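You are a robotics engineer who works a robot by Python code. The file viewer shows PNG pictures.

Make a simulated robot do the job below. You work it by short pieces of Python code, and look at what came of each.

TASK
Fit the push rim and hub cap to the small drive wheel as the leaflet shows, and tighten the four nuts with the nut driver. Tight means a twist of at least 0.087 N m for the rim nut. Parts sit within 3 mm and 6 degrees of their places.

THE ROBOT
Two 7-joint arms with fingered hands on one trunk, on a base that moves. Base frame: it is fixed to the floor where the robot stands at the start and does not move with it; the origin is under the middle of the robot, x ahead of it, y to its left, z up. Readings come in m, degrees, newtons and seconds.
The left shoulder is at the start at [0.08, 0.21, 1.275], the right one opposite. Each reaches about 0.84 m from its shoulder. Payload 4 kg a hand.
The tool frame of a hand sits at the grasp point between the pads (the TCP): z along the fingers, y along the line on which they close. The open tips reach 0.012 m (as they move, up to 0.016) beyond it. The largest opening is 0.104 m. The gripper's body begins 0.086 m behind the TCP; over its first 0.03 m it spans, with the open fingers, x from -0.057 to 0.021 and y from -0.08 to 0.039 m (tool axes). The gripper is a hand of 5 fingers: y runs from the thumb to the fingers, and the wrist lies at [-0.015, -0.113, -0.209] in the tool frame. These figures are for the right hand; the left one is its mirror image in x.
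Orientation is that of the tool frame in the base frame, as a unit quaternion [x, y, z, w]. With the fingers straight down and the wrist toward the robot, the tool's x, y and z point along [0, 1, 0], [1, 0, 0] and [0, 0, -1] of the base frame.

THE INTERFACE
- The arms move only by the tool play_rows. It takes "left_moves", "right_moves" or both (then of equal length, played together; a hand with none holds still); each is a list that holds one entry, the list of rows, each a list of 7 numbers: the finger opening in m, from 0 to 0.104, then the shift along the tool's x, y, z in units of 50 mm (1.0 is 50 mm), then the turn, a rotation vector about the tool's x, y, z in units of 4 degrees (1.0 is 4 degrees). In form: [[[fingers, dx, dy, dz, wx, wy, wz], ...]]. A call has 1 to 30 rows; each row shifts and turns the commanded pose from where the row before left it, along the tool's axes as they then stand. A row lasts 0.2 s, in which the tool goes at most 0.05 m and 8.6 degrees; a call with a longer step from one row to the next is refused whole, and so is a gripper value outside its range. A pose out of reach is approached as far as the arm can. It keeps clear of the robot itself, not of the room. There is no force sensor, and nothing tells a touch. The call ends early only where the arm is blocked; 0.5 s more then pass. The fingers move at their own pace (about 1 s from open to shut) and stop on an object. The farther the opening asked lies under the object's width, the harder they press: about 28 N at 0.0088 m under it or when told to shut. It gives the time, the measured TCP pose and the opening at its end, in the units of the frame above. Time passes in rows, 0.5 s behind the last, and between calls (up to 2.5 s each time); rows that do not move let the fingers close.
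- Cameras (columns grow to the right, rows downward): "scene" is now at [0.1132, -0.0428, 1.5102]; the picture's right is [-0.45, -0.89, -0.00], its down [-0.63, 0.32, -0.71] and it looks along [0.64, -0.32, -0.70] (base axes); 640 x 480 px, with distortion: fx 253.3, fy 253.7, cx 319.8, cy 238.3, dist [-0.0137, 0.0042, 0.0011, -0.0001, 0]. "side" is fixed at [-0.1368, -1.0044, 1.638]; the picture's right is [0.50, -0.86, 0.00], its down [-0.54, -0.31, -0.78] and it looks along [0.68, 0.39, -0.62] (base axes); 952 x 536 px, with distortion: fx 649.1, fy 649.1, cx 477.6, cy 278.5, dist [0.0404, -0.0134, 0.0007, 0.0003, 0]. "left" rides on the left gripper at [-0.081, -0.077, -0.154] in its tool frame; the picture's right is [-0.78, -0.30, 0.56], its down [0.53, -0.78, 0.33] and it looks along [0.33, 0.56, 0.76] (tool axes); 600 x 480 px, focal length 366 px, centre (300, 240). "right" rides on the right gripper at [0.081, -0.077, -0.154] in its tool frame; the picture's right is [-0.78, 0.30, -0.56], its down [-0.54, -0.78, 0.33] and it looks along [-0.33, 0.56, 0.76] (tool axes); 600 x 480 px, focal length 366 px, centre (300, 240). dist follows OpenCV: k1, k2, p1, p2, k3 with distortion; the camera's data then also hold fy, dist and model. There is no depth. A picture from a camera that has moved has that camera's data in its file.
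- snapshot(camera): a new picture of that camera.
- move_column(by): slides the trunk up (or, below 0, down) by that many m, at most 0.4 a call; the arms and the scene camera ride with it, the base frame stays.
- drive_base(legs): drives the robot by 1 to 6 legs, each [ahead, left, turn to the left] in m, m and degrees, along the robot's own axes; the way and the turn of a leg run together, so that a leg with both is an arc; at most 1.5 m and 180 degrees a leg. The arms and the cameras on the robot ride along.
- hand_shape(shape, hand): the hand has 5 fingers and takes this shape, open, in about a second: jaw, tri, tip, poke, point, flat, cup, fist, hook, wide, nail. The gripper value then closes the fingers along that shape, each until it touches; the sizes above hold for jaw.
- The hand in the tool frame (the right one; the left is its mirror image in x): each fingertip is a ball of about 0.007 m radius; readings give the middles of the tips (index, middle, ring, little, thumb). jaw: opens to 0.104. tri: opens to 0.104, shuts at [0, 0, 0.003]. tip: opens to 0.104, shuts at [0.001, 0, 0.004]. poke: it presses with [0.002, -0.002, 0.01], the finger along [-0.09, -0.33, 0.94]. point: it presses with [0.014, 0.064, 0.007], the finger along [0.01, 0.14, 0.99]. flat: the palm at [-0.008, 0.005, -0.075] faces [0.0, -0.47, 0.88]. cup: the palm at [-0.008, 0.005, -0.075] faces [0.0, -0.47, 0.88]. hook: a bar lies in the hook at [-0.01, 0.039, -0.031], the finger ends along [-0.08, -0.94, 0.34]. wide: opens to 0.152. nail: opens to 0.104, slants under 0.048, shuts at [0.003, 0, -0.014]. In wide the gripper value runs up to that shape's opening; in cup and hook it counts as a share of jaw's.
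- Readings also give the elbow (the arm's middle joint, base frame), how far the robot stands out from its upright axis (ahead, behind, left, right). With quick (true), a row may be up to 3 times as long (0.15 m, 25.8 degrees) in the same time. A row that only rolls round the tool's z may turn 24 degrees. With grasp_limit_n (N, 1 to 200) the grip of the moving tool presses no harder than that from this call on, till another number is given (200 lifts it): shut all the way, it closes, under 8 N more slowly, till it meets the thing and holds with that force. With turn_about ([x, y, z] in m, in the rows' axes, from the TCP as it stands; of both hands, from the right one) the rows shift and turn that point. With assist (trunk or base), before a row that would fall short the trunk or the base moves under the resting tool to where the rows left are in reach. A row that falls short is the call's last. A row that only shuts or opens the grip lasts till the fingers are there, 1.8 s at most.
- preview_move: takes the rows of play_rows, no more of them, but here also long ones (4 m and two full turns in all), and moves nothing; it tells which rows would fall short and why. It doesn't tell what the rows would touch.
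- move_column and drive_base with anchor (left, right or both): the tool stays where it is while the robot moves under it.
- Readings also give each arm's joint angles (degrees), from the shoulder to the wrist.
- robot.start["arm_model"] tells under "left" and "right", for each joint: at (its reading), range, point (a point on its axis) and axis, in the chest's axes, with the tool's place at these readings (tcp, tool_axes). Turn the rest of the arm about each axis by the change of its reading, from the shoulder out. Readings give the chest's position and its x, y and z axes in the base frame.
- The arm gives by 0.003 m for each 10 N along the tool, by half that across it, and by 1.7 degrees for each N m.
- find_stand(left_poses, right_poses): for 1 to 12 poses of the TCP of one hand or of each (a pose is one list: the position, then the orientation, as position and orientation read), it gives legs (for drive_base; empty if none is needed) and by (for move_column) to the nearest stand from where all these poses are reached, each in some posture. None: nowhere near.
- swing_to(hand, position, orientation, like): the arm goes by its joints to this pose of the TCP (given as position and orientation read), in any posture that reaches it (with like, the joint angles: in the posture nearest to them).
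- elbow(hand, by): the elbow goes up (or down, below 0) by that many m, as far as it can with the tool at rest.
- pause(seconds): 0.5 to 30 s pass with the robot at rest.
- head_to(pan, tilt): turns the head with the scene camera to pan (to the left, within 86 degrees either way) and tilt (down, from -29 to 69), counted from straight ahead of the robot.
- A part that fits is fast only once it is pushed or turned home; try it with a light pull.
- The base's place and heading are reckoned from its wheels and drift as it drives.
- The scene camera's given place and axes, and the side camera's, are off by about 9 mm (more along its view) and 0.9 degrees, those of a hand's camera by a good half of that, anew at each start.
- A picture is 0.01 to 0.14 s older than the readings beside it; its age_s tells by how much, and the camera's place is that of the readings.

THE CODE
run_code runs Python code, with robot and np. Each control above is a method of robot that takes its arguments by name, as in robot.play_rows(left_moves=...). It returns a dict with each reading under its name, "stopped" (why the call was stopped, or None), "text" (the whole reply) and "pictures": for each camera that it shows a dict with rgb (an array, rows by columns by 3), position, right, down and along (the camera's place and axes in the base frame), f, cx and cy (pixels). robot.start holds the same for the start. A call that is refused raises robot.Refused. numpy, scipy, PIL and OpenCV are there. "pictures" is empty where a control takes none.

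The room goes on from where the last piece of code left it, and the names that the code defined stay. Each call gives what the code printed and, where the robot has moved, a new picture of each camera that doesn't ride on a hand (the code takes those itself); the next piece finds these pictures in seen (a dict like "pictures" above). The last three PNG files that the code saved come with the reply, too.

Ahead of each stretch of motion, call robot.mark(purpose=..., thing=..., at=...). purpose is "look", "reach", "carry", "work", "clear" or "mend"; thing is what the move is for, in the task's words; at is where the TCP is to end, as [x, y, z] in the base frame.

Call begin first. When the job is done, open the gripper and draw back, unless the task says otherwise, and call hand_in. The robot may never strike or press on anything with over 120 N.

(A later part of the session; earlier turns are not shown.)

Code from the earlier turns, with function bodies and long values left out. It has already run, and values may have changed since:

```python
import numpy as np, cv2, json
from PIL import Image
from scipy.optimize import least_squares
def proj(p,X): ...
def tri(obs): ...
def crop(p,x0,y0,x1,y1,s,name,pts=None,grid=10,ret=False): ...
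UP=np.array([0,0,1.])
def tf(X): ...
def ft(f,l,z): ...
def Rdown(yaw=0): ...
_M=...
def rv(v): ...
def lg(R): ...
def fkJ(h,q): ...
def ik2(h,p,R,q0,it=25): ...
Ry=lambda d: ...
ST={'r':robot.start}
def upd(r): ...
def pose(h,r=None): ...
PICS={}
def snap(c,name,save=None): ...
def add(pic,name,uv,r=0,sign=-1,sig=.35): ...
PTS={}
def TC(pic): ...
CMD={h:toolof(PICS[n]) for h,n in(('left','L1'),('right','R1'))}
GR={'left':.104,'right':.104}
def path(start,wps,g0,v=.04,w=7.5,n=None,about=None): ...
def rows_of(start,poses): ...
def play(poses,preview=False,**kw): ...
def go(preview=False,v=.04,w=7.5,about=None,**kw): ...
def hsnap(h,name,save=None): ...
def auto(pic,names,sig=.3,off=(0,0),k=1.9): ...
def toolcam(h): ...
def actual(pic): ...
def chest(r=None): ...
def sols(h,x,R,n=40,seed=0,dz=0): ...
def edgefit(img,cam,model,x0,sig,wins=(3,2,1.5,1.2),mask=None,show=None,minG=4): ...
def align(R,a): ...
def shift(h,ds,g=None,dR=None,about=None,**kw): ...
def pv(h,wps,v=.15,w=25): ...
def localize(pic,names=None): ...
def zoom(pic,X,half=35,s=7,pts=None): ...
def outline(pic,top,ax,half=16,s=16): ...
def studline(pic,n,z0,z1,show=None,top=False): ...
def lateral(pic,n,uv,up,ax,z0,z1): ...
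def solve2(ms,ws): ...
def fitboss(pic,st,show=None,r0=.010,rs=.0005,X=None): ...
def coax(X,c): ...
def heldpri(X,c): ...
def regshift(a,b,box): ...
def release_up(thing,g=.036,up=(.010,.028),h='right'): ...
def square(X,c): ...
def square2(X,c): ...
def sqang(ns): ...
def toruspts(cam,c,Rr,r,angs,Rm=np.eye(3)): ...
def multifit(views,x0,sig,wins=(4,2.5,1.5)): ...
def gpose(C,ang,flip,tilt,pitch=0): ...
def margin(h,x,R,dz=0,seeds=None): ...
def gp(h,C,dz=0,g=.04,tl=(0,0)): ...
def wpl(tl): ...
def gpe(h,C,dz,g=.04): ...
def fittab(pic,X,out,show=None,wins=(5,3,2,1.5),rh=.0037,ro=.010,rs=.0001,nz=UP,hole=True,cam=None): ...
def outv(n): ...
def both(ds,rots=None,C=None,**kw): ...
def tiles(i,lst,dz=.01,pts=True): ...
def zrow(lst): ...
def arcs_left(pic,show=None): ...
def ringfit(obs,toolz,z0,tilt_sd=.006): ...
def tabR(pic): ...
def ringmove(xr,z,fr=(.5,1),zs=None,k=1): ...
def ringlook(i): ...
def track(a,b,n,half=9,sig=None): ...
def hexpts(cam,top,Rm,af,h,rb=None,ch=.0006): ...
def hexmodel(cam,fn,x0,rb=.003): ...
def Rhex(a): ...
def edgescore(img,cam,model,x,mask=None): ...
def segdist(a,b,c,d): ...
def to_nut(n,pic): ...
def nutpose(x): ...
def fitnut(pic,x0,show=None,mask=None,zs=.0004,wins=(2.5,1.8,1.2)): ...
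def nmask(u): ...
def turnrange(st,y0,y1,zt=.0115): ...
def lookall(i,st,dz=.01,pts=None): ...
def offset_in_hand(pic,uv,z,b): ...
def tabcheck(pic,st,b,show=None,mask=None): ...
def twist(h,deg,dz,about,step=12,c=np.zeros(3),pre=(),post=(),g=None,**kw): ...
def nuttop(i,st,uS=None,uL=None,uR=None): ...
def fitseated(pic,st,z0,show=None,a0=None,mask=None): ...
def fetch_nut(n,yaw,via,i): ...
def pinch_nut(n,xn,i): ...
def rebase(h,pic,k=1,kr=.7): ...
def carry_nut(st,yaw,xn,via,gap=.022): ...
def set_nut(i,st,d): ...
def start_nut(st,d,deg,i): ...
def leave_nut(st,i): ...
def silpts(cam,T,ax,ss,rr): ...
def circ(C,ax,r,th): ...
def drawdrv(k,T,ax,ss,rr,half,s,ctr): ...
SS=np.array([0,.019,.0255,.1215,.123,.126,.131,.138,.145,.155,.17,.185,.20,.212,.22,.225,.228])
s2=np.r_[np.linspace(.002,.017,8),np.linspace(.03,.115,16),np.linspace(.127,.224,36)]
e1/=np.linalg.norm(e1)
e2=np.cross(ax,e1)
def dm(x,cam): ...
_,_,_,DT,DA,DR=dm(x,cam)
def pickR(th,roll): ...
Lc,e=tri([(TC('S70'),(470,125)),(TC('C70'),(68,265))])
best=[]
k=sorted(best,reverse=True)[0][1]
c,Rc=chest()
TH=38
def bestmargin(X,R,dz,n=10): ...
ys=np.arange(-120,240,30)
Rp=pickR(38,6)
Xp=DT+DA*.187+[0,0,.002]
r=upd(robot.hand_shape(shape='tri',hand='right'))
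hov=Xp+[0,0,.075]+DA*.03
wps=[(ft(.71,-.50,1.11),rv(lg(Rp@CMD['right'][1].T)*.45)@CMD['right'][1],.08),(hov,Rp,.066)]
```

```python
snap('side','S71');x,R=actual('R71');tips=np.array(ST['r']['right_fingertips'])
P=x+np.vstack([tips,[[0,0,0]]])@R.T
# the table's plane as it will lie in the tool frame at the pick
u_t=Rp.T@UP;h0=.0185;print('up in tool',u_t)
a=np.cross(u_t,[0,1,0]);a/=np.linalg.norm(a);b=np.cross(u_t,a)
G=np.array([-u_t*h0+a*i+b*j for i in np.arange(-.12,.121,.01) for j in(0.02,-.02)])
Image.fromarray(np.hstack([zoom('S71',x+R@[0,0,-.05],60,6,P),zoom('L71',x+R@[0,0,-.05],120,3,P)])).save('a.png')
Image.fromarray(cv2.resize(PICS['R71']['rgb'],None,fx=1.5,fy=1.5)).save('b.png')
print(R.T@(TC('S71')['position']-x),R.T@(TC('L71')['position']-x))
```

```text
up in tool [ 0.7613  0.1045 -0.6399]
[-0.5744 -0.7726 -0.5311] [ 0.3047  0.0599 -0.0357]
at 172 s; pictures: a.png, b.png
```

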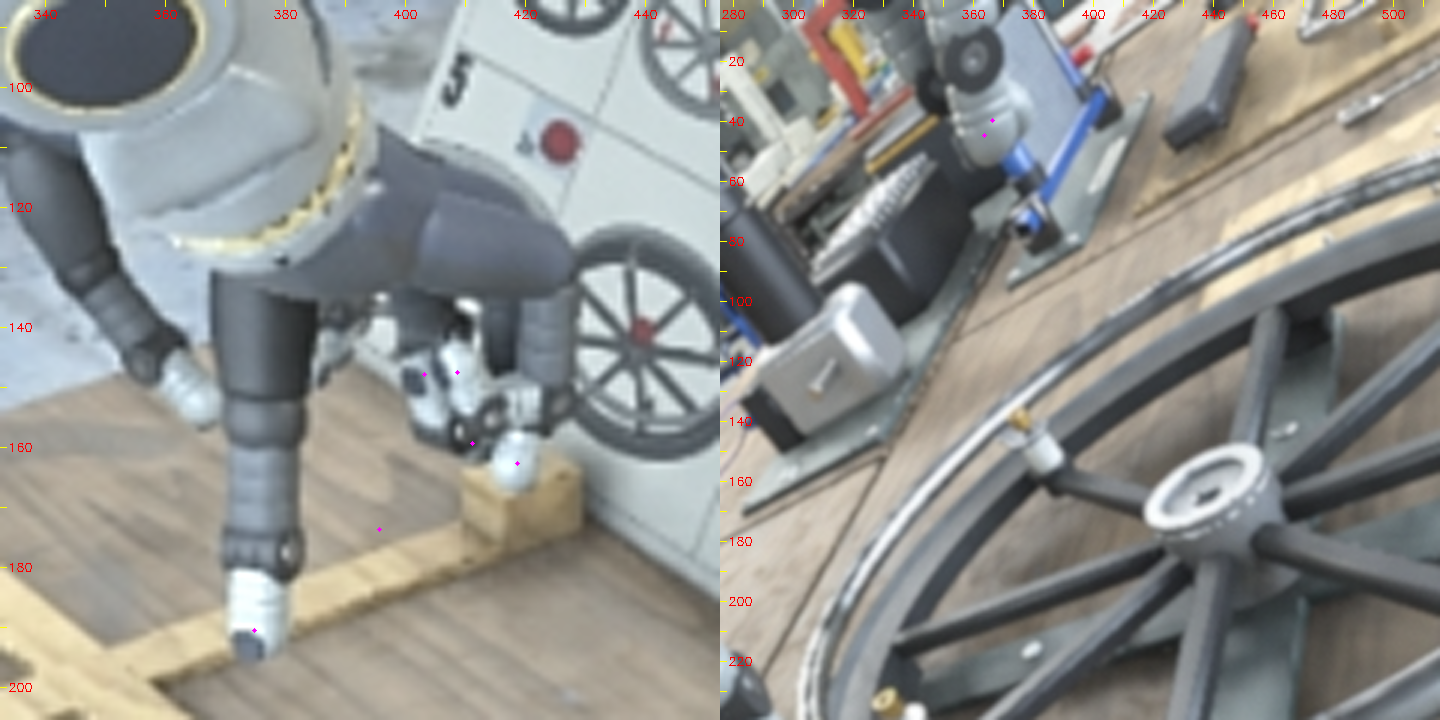

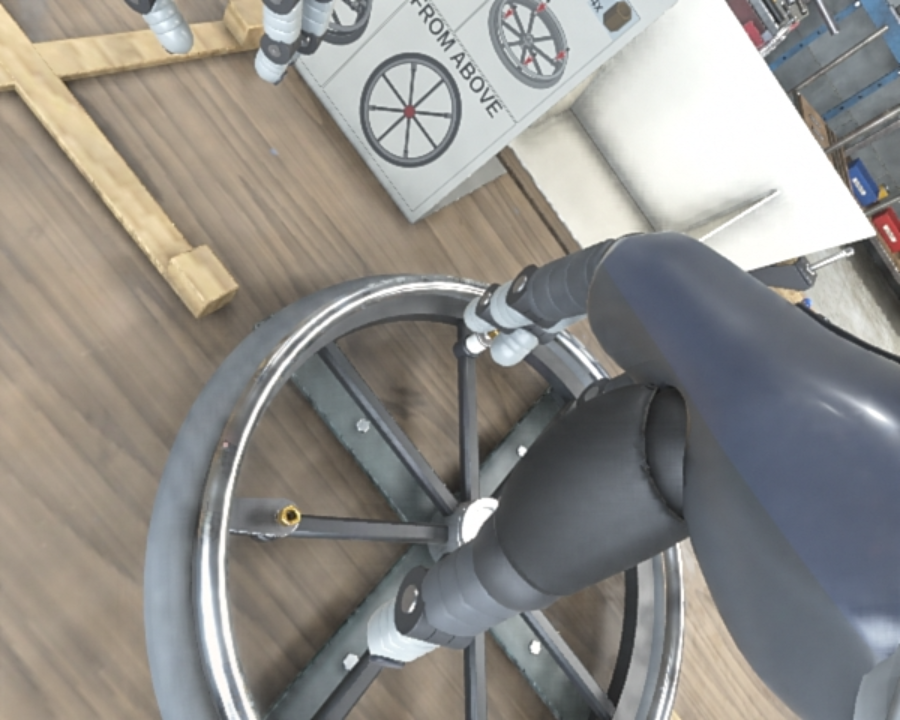

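```python
Xp=DT+DA*.1905+[0,0,.002];hov=Xp+[0,0,.045]+DA*.025
wps=[(ft(.70,-.48,1.09),rv(lg(Rp@CMD['right'][1].T)*.5)@CMD['right'][1],.08),(hov,Rp,.066)]
t=pv('right',wps);print(t)
if t.startswith('every'):
    go(right=wps,v=.045,w=8.0);print(ST['r']['right_joint angles'],tf(np.array(ST['r']['right_elbow'])),ST['r']['right_fingertips'])
    hsnap('right','R72');snap('scene','C72');snap('side','S72')
    Image.fromarray(drawdrv('R72',DT,DA,SS,DR,230,2,DT+DA*.12)).save('a.png')
```

```text
right hand would fall short: row 4, 5, 6 (row 4: joint 3 at its end (1 is at the shoulder); short by 0.132 m and 23.0 degrees; another posture of the arm reaches the last pose; with assist the robot looks for a place from which the rows are in reach)
at 172 s; pictures: scene, side
```

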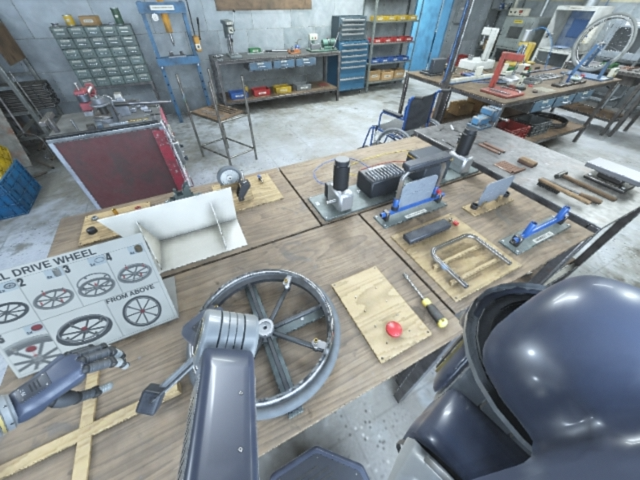

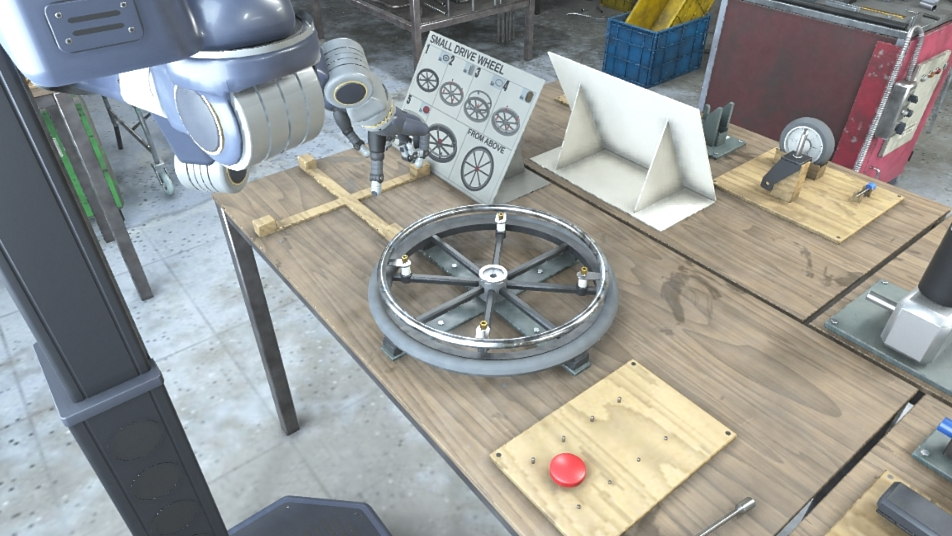

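```python
dRv=lg(Rp@CMD['right'][1].T)
for via,f in(((.71,-.50,1.11),.45),((.78,-.50,1.08),.45),((.78,-.52,1.05),.3),((.74,-.6,1.05),.5),((.78,-.45,1.08),.7)):
    wps=[(ft(*via),rv(dRv*f)@CMD['right'][1],.08),(hov,Rp,.066)]
    ps=path(CMD['right'],wps,.104,.045,8.0);t=play({'right':ps},True);print(via,f,len(ps),t[:400])
c,Rc=chest()
for s in sols('right',hov,Rp,30)[:6]: print('   ',np.round(s[0]),np.round(s[1],2),round(s[2]))
for y in(200,140,80,20,-40,-100):
    print(y,[(np.round(s[0]).tolist(),np.round(s[1],2).tolist()) for s in sols('right',PTS['stud--']+[0,0,.19],Rdown(y)@Ry(-38),16)[:2]])
```

```text
(0.71, -0.5, 1.11) 0.45 17 every row is in reach
right fingertips at the last pose, as now bent (base frame): [[0.273, -1.018, 0.926], [0.265, -1.012, 0.912], [0.244, -0.928, 0.932], [0.235, -0.922, 0.927], [0.321, -0.911, 0.908]]
(0.78, -0.5, 1.08) 0.45 18 every row is in reach
right fingertips at the last pose, as now bent (base frame): [[0.272, -1.018, 0.927], [0.264, -1.012, 0.913], [0.244, -0.928, 0.933], [0.235, -0.922, 0.927], [0.32, -0.911, 0.909]]
(0.78, -0.52, 1.05) 0.3 20 every row is in reach
right fingertips at the last pose, as now bent (base frame): [[0.273, -1.018, 0.926], [0.265, -1.012, 0.912], [0.244, -0.928, 0.932], [0.235, -0.922, 0.926], [0.321, -0.911, 0.908]]
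(0.74, -0.6, 1.05) 0.5 19 every row is in reach
right fingertips at the last pose, as now bent (base frame): [[0.273, -1.017, 0.926], [0.264, -1.011, 0.912], [0.244, -0.928, 0.932], [0.235, -0.921, 0.926], [0.32, -0.911, 0.908]]
(0.78, -0.45, 1.08) 0.7 22 every row is in reach
right fingertips at the last pose, as now bent (base frame): [[0.273, -1.017, 0.926], [0.264, -1.011, 0.913], [0.244, -0.928, 0.932], [0.235, -0.921, 0.927], [0.321, -0.911, 0.908]]
    [ 20. -12.  46.  77.  74. -15. -12.] [ 0.35 -0.39  1.11] 54
    [ 61.  -8.  16.  77.  71. -23. -20.] [ 0.39 -0.37  1.11] 46
    [-10. -24.  56.  77.  20.  -2.  60.] [ 0.29 -0.43  1.13] 42
    [-12. -25.  56.  77. -28.  -2. 110.] [ 0.28 -0.44  1.14] 41
    [-23. -32.  54.  77. 106.  10. -12.] [ 0.25 -0.48  1.16] 34
    [  -9.  -23.   56.   77. -137.    2. -143.] [ 0.29 -0.43  1.13] 27
200 [([37.0, 93.0, -118.0, 72.0, -40.0, 100.0, -8.0], [0.65, -0.62, 1.43]), ([-24.0, 99.0, 128.0, 72.0, 51.0, 106.0, -69.0], [0.68, -0.29, 1.46])]
140 [([75.0, 70.0, -97.0, 100.0, -60.0, 76.0, 45.0], [0.47, -0.7, 1.3]), ([76.0, 60.0, -89.0, 100.0, 110.0, -85.0, -131.0], [0.46, -0.68, 1.25])]
80 [([25.0, -8.0, -6.0, 132.0, 42.0, -92.0, -99.0], [0.36, -0.4, 1.11]), ([-7.0, -9.0, 24.0, 132.0, 44.0, -89.0, -95.0], [0.35, -0.43, 1.11])]
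20 [([8.0, -7.0, -40.0, 130.0, -41.0, -86.0, -15.0], [0.36, -0.43, 1.11]), ([53.0, -29.0, -72.0, 130.0, -48.0, -69.0, -32.0], [0.31, -0.32, 1.14])]
-40 [([-79.0, 93.0, 116.0, 97.0, 31.0, 53.0, -137.0], [0.46, -0.13, 1.43]), ([-86.0, 63.0, 89.0, 97.0, -111.0, -76.0, 21.0], [0.42, -0.16, 1.27])]
-100 [([-49.0, 90.0, 114.0, 71.0, 38.0, 96.0, -107.0], [0.6, -0.19, 1.41]), ([-51.0, 85.0, 106.0, 71.0, -134.0, -100.0, 69.0], [0.59, -0.18, 1.38])]
at 172 s; pictures: scene, side
```

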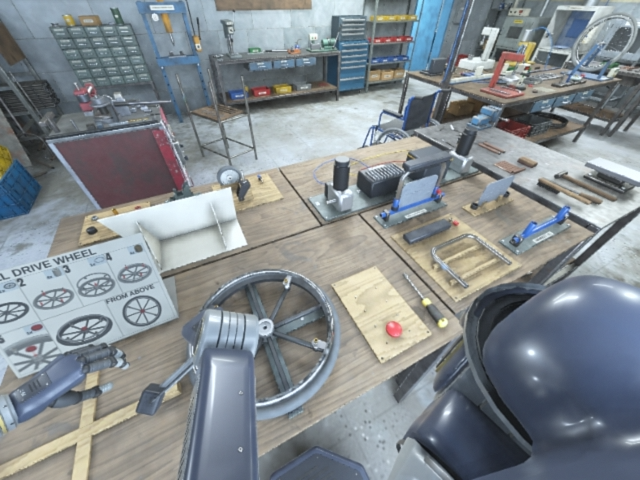

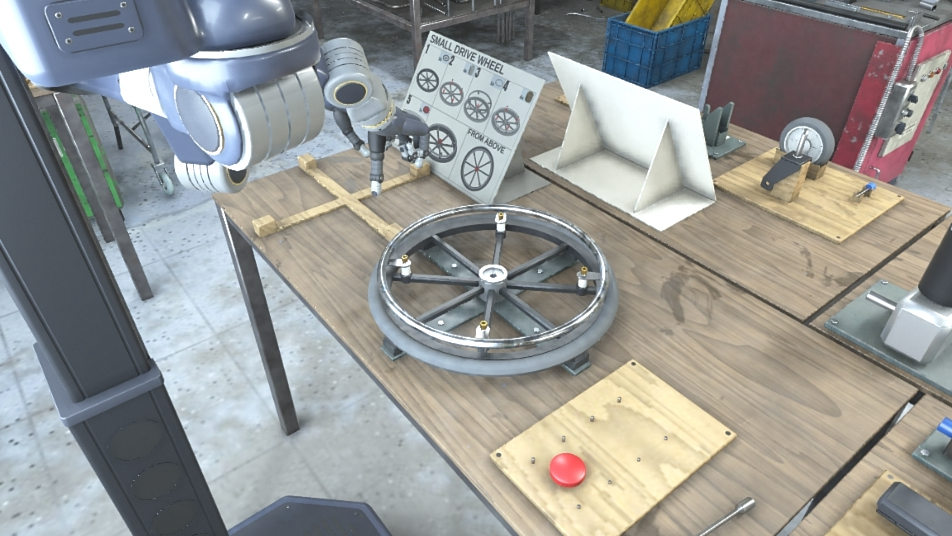

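```python
wps=[(ft(.72,-.50,1.09),rv(dRv*.45)@CMD['right'][1],.08),(hov,Rp,.066)]
ps=path(CMD['right'],wps,.104,.045,8.0);t=play({'right':ps},True);print(t.split('\n')[0])
if t.startswith('every'):
    play({'right':ps});print(ST['r']['right_joint angles'],tf(np.array(ST['r']['right_elbow'])),ST['r']['right_fingertips'])
    hsnap('right','R72');snap('scene','C72');snap('side','S72')
    Image.fromarray(drawdrv('R72',DT,DA,SS,DR,230,2,DT+DA*.12)).save('a.png')
```

```text
every row is in reach
right t 176.7 tf [ 0.6115 -0.7988  0.9133] yaw/tilts [-103.13  -21.37   46.52] err [-1.6 -1.5 -0.7] w 0.0663 stop None
[-30.4, 14.9, 129.2, 77.3, 61.9, -38.3, -33.8] [ 0.4865 -0.3723  1.1183] [[0.0087, 0.0402, 0.0043], [-0.0092, 0.0403, 0.0036], [-0.0245, -0.0067, -0.0547], [-0.0357, -0.009, -0.0622], [0.0002, -0.0412, 0.0025]]
R72 cam-derived tf [ 0.6117 -0.7997  0.9137] yaw/tilts [-103.13  -21.46   46.42] vs cmd [-1.4 -2.3 -0.3] [-0.05  0.18 -0.24]
at 177 s; pictures: scene, side, a.png
```

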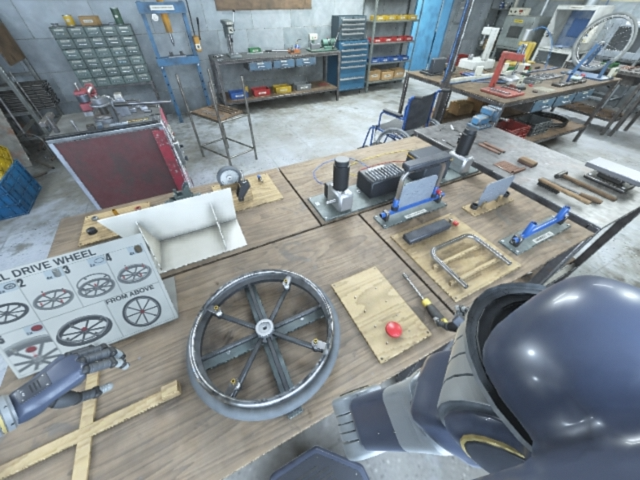

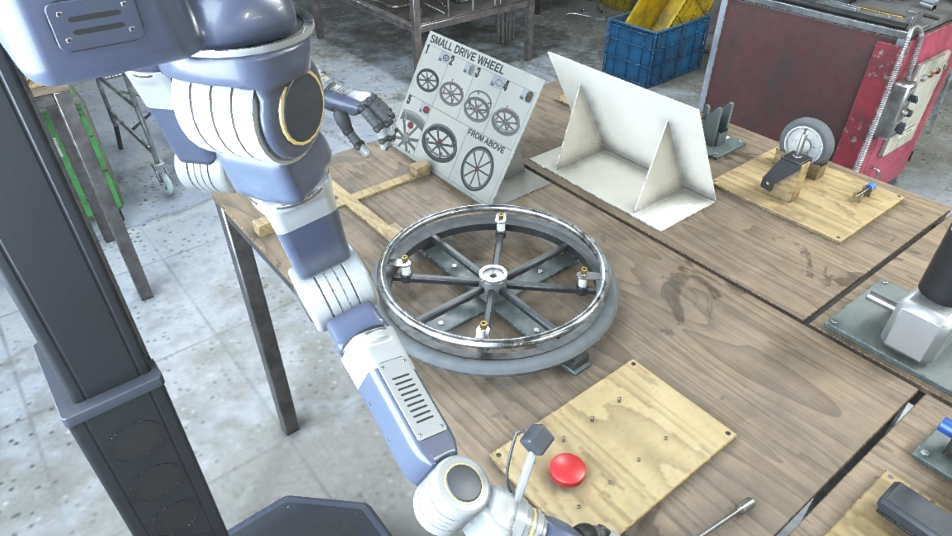

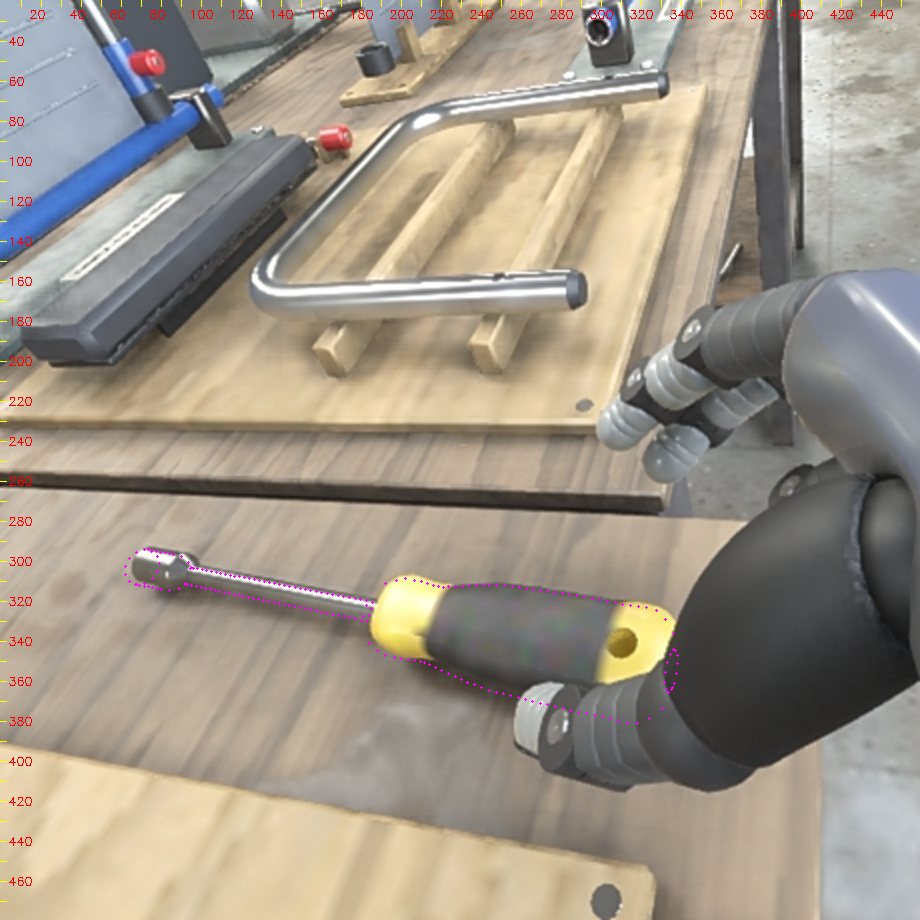

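```python
auto('R72',['b4']);add('R72','dh',(310.7,340.7),9,-1,1.0);localize('R72')
def drvmodel(cam,T,a,s_=None):
    sf=np.linspace(0,.228,229);rf=np.interp(sf,SS,DR);out=[];tg=[];s_=s2 if s_ is None else s_
    for P in silpts(cam,T,a,sf,rf):
        i=np.round(s_*1000).astype(int);out.append(P[i]);tg.append(P[i+1])
    v=cam['position']-T;v-=a*(v@a);v/=np.linalg.norm(v);b=np.cross(a,v);sg=1 if (cam['position']-T)@a>0 else -1
    th=np.linspace(-1.2,1.2,10);Cc=lambda th:T+DR[0]*(sg*np.outer(np.cos(th),v)+np.outer(np.sin(th),b))
    # the far side of the handle's nose
    return np.vstack(out+[Cc(th)]),np.vstack(tg+[Cc(th+.03)])
cam=TC('R72')
def md(x):
    a=DA+x[3]*e1+x[4]*e2;a/=np.linalg.norm(a);return drvmodel(cam,DT+DA*.19+x[:3]-a*.19,a)
x,sd,rms,m=edgefit(cam['rgb'],cam,md,np.zeros(5),[.002,.002,.0006,.01,.005],wins=(4,3,2,1.5),mask=lambda u:(u[:,0]<335)&((u[:,1]<358)|(u[:,0]<252)),show=((50,270,360,400),5,'a.png'))
print(np.round(tf(x[:3])*1e3,1),x[3:],np.round(sd*1e3,1),rms,m);dD=x.copy()
```

```text
b4 [302.5 473. ] [3.  3.5]; 
R72 loc [ 1.2 -1.6  0.2] [-0.02 -0.01  0.01] cost 5.2 2
[-0.6 -2.1 -0.2] [-0.0004 -0.0012] [0.2 0.3 0.4 1.2 1.9] 0.6727341116415612 97
at 177 s; pictures: a.png
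```

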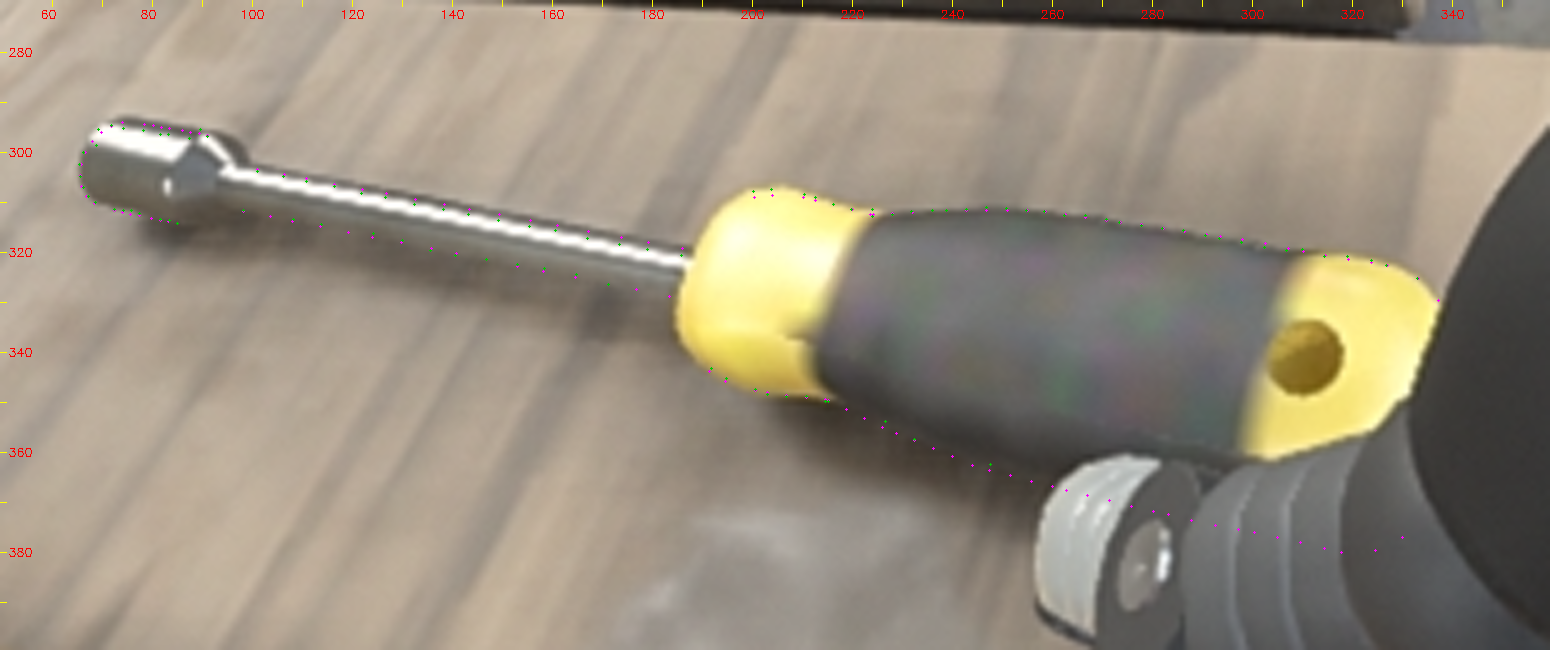

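```python
rebase('right','R72',k=1)
tg=Xp+dD[:3]
play({'right':path(CMD['right'],[(tg+[0,0,.016]+DA*.010,Rp,.058),(tg,Rp,.054)],GR['right'],v=.014)})
hsnap('right','R73');cam=TC('R73')
x,sd,rms,m=edgefit(cam['rgb'],cam,md,dD*[0,0,0,1,1],[.003,.003,.0008,.005,.003],wins=(5,4,3,2,1.5),mask=lambda u:(u[:,0]<345)&((u[:,1]<300)|(u[:,0]<252)),show=((50,220,380,390),4,'a.png'))
xa,Ra=actual('R73');print(np.round(tf(x[:3])*1e3,1),'axis point in tool',Ra.T@(DT+DA*.1905+x[:3]-xa),'want',Rp.T@[0,0,-.002],ST['r']['right_fingertips'])
```

```text
right t 178.1 tf [ 0.6353 -0.8012  0.8696] yaw/tilts [-102.88  -21.46   46.45] err [-2.   1.1  1.6] w 0.0535 stop None
R73 cam-derived tf [ 0.6362 -0.8023  0.8689] yaw/tilts [-102.89  -21.53   46.38] vs cmd [-1.1  0.   0.9] [-0.11  0.23 -0.01]
[-3.2 -1.  -0.4] axis point in tool [-0.0033 -0.0013  0.0007] want [-0.0015 -0.0002  0.0013] [[0.0084, 0.0338, 0.0029], [-0.0091, 0.0337, 0.0032], [-0.0241, -0.007, -0.0548], [-0.036, -0.0075, -0.0625], [0.0005, -0.035, 0.0036]]
at 178 s; pictures: scene, side, a.png
```

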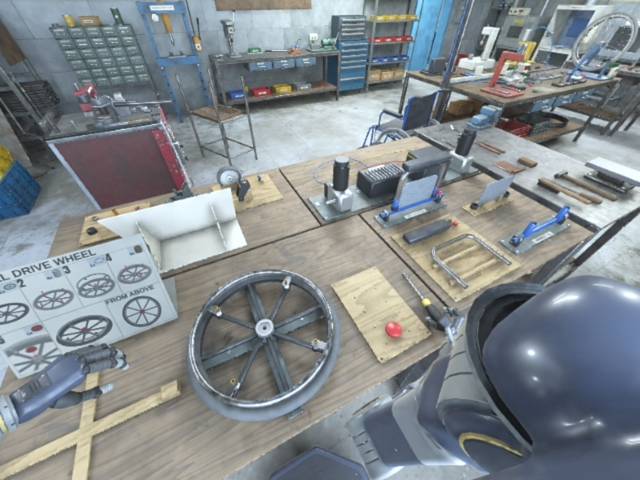

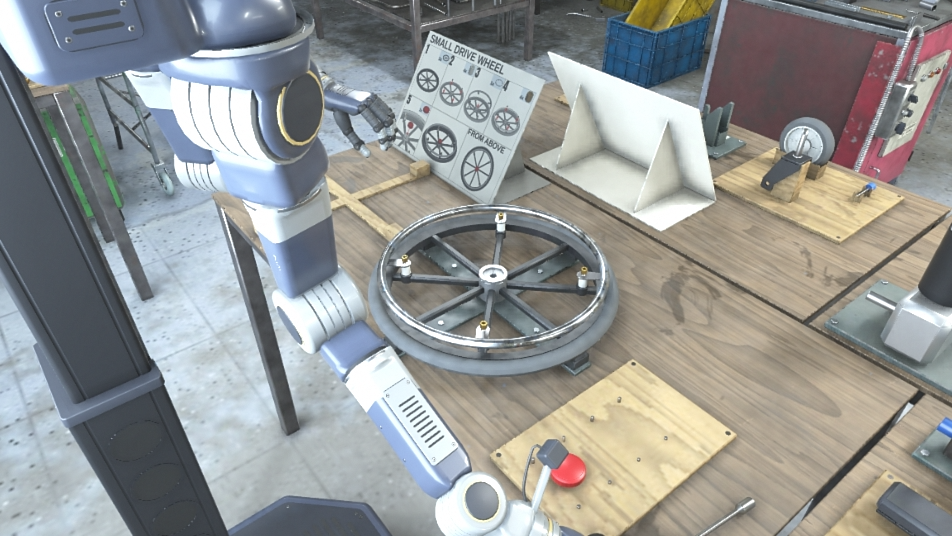

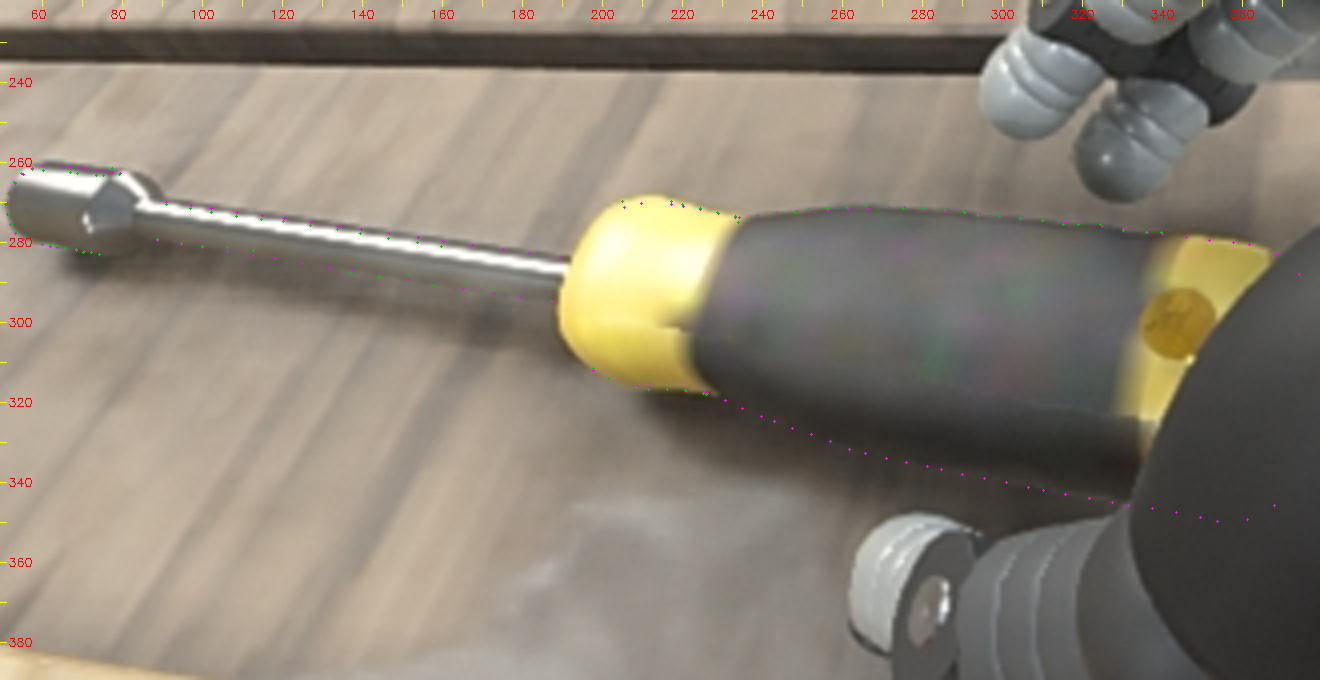

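```python
c=ft(-.0005,.0007,-.0009)
shift('right',[c,c,c],g=[.04,0,0],grasp_limit_n=22)
print(ST['r']['right_fingertips'],ST['r']['right_joint angles'])
hsnap('right','R74')
TCAM=toolcam('right');AX0=np.array([np.sin(np.radians(38)),0,np.cos(np.radians(38))]);XP=np.array([AX0[2],0,-AX0[0]])
def inhand(x):
    """x: axis point at the grasp (across, y, along), tilt (across, y) -> tip and axis (handle to tip) in the tool frame"""
    a=AX0+x[3]*XP+x[4]*np.array([0,1.,0]);a/=np.linalg.norm(a);G=x[0]*XP+[0,x[1],0]+x[2]*AX0
    return G+a*.1905,a
def fitdrv(pic,x0,show=None,sig=(.001,.0007,.002,.02,.02),wins=(4,3,2,1.5),mask=None):
    def md(x):
        T,a=inhand(x);return drvmodel(TCAM,T,-a)
    x,sd,rms,m=edgefit(PICS[pic]['rgb'],TCAM,md,x0,sig,wins=wins,mask=mask or(lambda u:(u[:,0]<262)),show=show and((30,220,380,390),4,show))
    T,a=inhand(x);print(pic,'grasp',np.round(x[:3]*1e3,1),'tilt',np.round(np.degrees(x[3:]),2),'tip',np.round(T*1e3,1),round(rms,2),m);return x
xd=fitdrv('R74',[-.002,0,-.001,0,0],'a.png')
```

```text
right t 180.2 tf [ 0.6355 -0.801   0.8689] yaw/tilts [-102.88  -21.46   46.45] err [-1.4  0.7  1.8] w 0.0242 stop None
[[0.0091, 0.0195, 0.0037], [-0.0101, 0.0188, 0.0033], [-0.0245, -0.0072, -0.063], [-0.0363, -0.0064, -0.0683], [0.0002, -0.0228, 0.0028]] [-29.2, 9.4, 118.4, 64.7, 78.8, -27.9, -45.1]
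R74 cam-derived tf [ 0.6352 -0.8005  0.8704] yaw/tilts [-102.93  -21.44   46.41] vs cmd [-1.7  1.2  3.4] [-0.03  0.18 -0.04]
R74 grasp [-1.9 -0.8 -0.8] tilt [-0.28 -0.17] tip [114.6  -1.4 151.3] 0.74 75
at 180 s; pictures: scene, side, a.png
```

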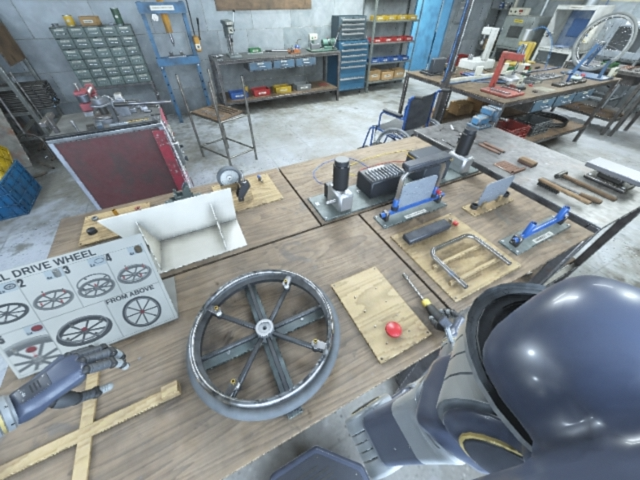

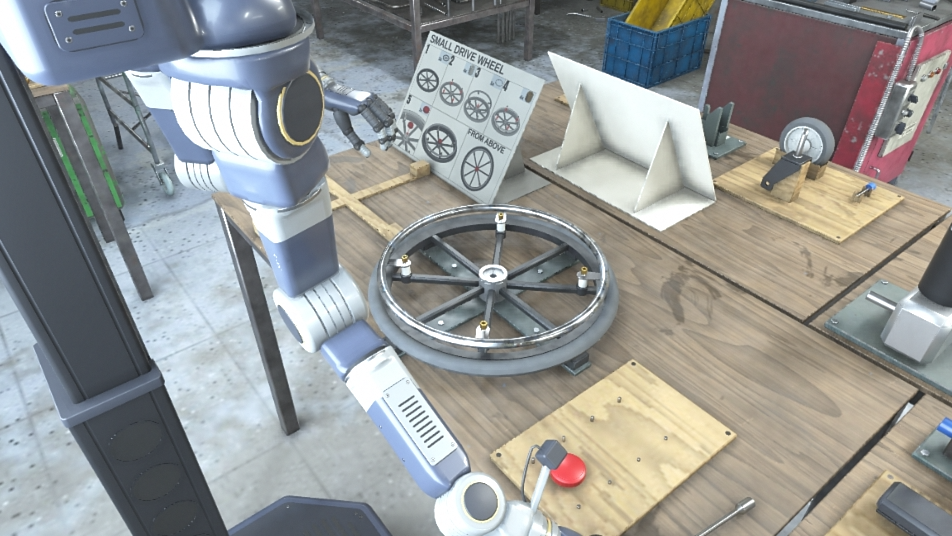

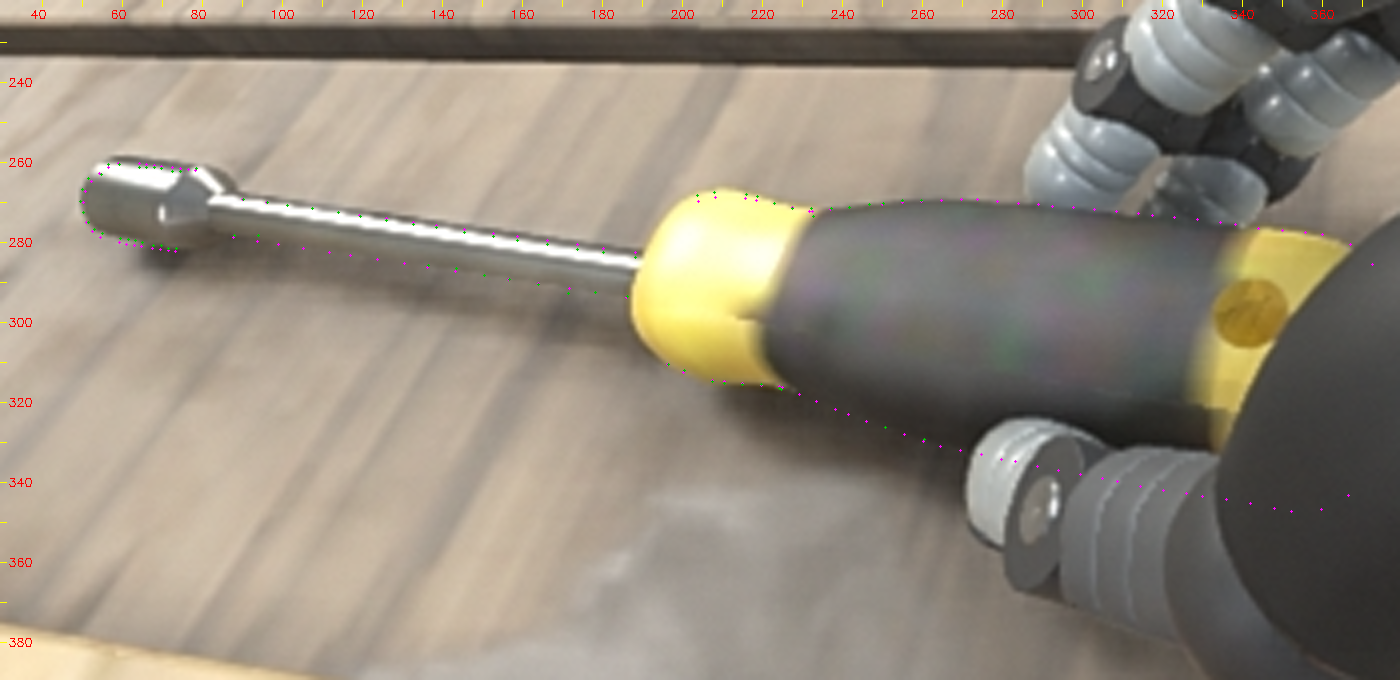

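```python
TIP,AXT=inhand(xd)
def Rup(psi,a=None):
    return align(Rdown(psi)@Ry(-38),AXT if a is None else a)
def psi_of(R):
    y=tf(R[:,1]);return np.degrees(np.arctan2(y[1],y[0]))
def carry_wps(st,psi,mid=0):
    x0,R0_=CMD['right'];t0=x0+R0_@TIP;N=PTS[st];w=[(x0+[0,0,.03],R0_,0)]
    R1=Rup(mid);Rh=rv(lg(R1@R0_.T)*.45)@R0_
    t1=t0*.75+N*.25;t1[2]=.95;t2=t0*.4+N*.6;t2[2]=.985;t3=t0*.12+N*.88;t3[2]=.985;R3=Rup((mid+psi)/2);R4=Rup(psi)
    return w+[(t1-Rh@TIP,Rh,0),(t2-R1@TIP,R1,0),(t3-R3@TIP,R3,0),(N+[0,0,.020]-R4@TIP,R4,0)]
def stroke_ps(st,p0,p1,n,z=.002):
    return [(PTS[st]+[0,0,z]-Rup(p)@TIP,Rup(p),0) for p in np.linspace(p0,p1,n+1)[1:]]
for st,psi,p1 in(('stud+-',140,-50),('stud--',140,-110),('stud--',200,-110)):
    wps=carry_wps(st,psi);print(st,psi,len(path(CMD['right'],wps,0,.045,8.2,about=TIP)))
    ps=path(CMD['right'],wps,0,n=19,about=TIP)+stroke_ps(st,psi,p1,11)
    print(play({'right':ps},True).split('\n')[0])
```

```text
stud+- 140 34
every row is in reach
stud-- 140 34
right hand would fall short: row 24, 25, 26, 27, 28, 29, 30 (row 24: the arm would meet the robot's body; short by 0.0 m and 11.0 degrees; another posture of the arm reaches the last pose; with assist the robot looks for a place from which the rows are in reach)
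stud-- 200 41
right hand would fall short: row 29, 30 (row 29: joint 1, 2 at its end (1 is at the shoulder); short by 0.001 m and 19.0 degrees; another posture of the arm reaches the last pose; with assist the robot looks for a place from which the rows are in reach)
at 180 s; pictures: scene, side
```

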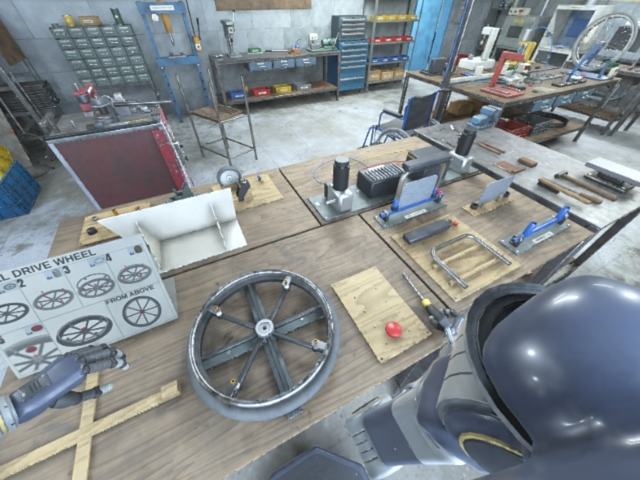

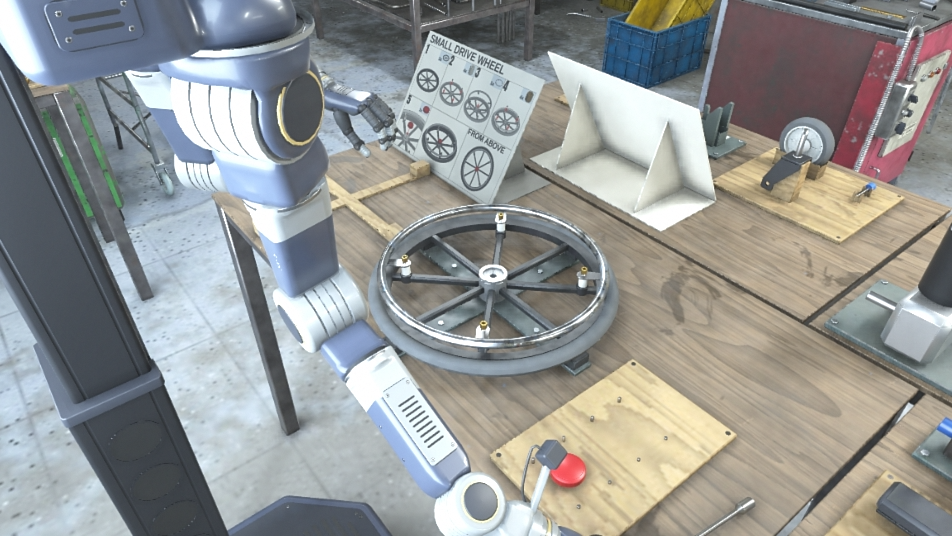

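```python
DRV0=actual('R74');DRVx=xd.copy()
robot.mark(purpose='carry',thing='nut driver',at=(PTS['stud+-']+[0,0,.20]).tolist())
rebase('right','R74',k=.6)
shift('right',[[0,0,.006],[0,0,.018],[0,0,.036],[0,0,.05]])
hsnap('right','R75');xd=fitdrv('R75',xd,'a.png');TIP,AXT=inhand(xd)
if np.abs(np.degrees(xd[3:])).max()<3:
    wps=carry_wps('stud+-',136)[1:];ps=path(CMD['right'],wps,0,n=30,about=TIP)
    rows=np.array(rows_of(CMD['right'],ps));print(np.linalg.norm(rows[:,1:4],axis=1).max()*50,np.linalg.norm(rows[:,4:],axis=1).max()*4,play({'right':ps},True).split('\n')[0])
    print(np.round([tf(p[0]+p[1]@TIP) for p in ps[::3]],3).tolist())
```

```text
right t 181.5 tf [ 0.6338 -0.8008  0.9192] yaw/tilts [-102.77  -21.35   46.29] err [-2.1  0.2  0.1] w 0.0236 stop None
R75 cam-derived tf [ 0.6334 -0.7999  0.9188] yaw/tilts [-102.88  -21.29   46.09] vs cmd [-2.5  1.  -0.3] [ 0.21  0.31 -0.07]
R75 grasp [-0.5 -1.8  1.4] tilt [-0.31 -0.2 ] tip [116.9  -2.5 152.1] 0.64 46
41.72553391507181 8.788582286748047 every row is in reach
[[0.829, -0.813, 0.914], [0.843, -0.761, 0.934], [0.859, -0.706, 0.952], [0.876, -0.645, 0.971], [0.894, -0.584, 0.984], [0.909, -0.53, 0.985], [0.923, -0.479, 0.985], [0.934, -0.443, 0.985], [0.941, -0.417, 0.977], [0.946, -0.399, 0.96]]
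at 181 s; pictures: scene, side, a.png
```

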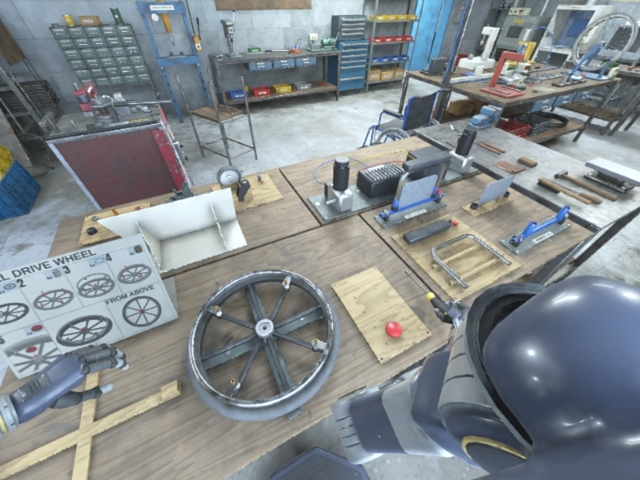

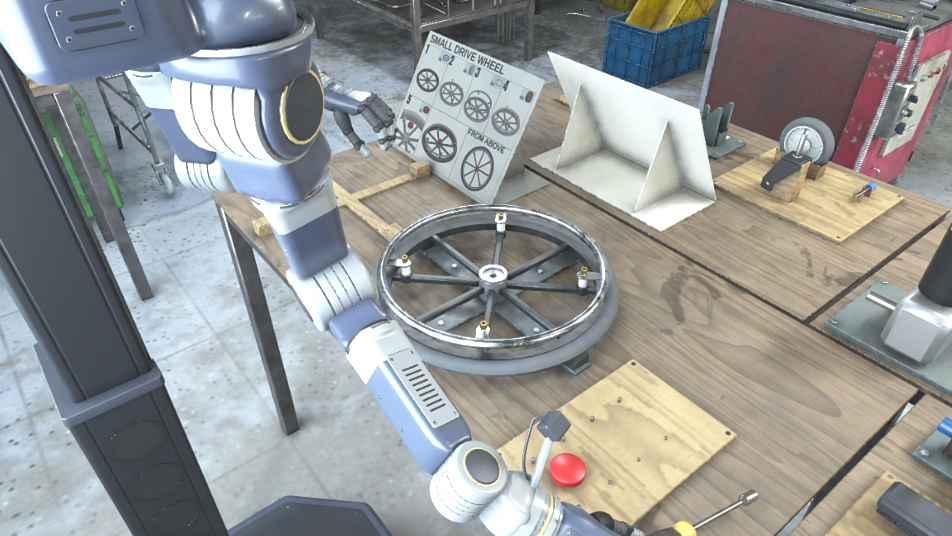

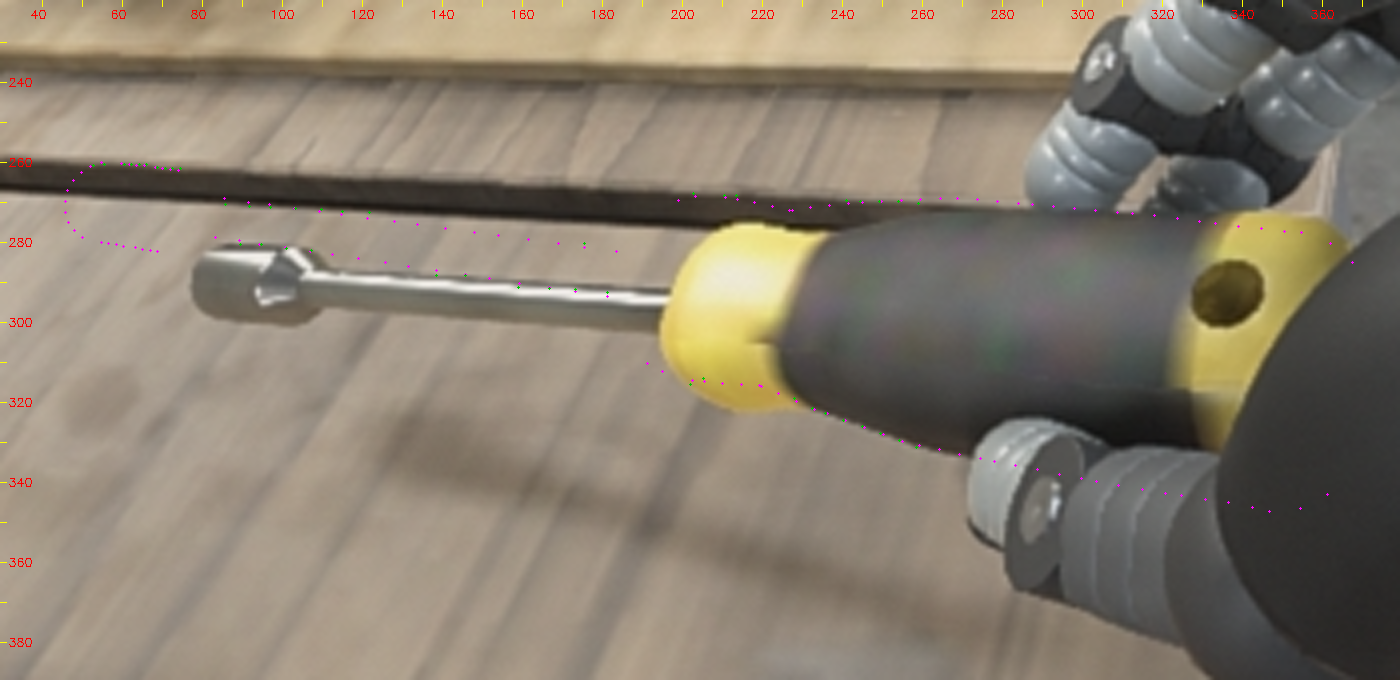

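```python
hsnap('right','R76');snap('side','S75');snap('scene','C75')
def guess_from_tip(uv,x0):
    s=least_squares(lambda t:proj(TCAM,(lambda T,a:T)(*inhand(np.r_[x0[:3],t])))[0]-uv,x0[3:]);return np.r_[x0[:3],s.x]
g0=guess_from_tip(np.array([83,290.5]),DRVx);print(np.degrees(g0[3:]))
xa=fitdrv('R75',g0,None,wins=(3,2,1.5));xb=fitdrv('R76',xa,'a.png',wins=(3,2,1.5))
xx,RR_=actual('R76');T,a=inhand(xb)
Image.fromarray(np.hstack([drawdrv('S75',xx+RR_@T,-RR_@a,SS,DR,50,6,xx+RR_@T-RR_@a*.05),drawdrv('C75',xx+RR_@T,-RR_@a,SS,DR,30,10,xx+RR_@T-RR_@a*.1)])).save('b.png')
print(np.abs(PICS['R76']['rgb'][270:320,70:240].astype(float)-PICS['R75']['rgb'][270:320,70:240]).mean(),ST['r']['right_fingertips'])
```

```text
R76 cam-derived tf [ 0.6334 -0.7999  0.9188] yaw/tilts [-102.88  -21.29   46.09] vs cmd [-2.5  1.  -0.3] [ 0.21  0.31 -0.07]
[-7.4935 -0.8839]
R75 grasp [-1.7 -0.6 -0.5] tilt [-9.17 -0.16] tip [ 90.5  -1.1 167.4] 0.56 75
R76 grasp [-1.7 -0.5 -0.5] tilt [-9.06 -0.22] tip [ 90.8  -1.3 167.2] 0.61 78
4.165960784313725 [[0.0091, 0.0195, 0.0037], [-0.0101, 0.0188, 0.0033], [-0.0255, -0.0051, -0.0648], [-0.0378, -0.0065, -0.0701], [0.0002, -0.0228, 0.0028]]
at 181 s; pictures: a.png, b.png
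```

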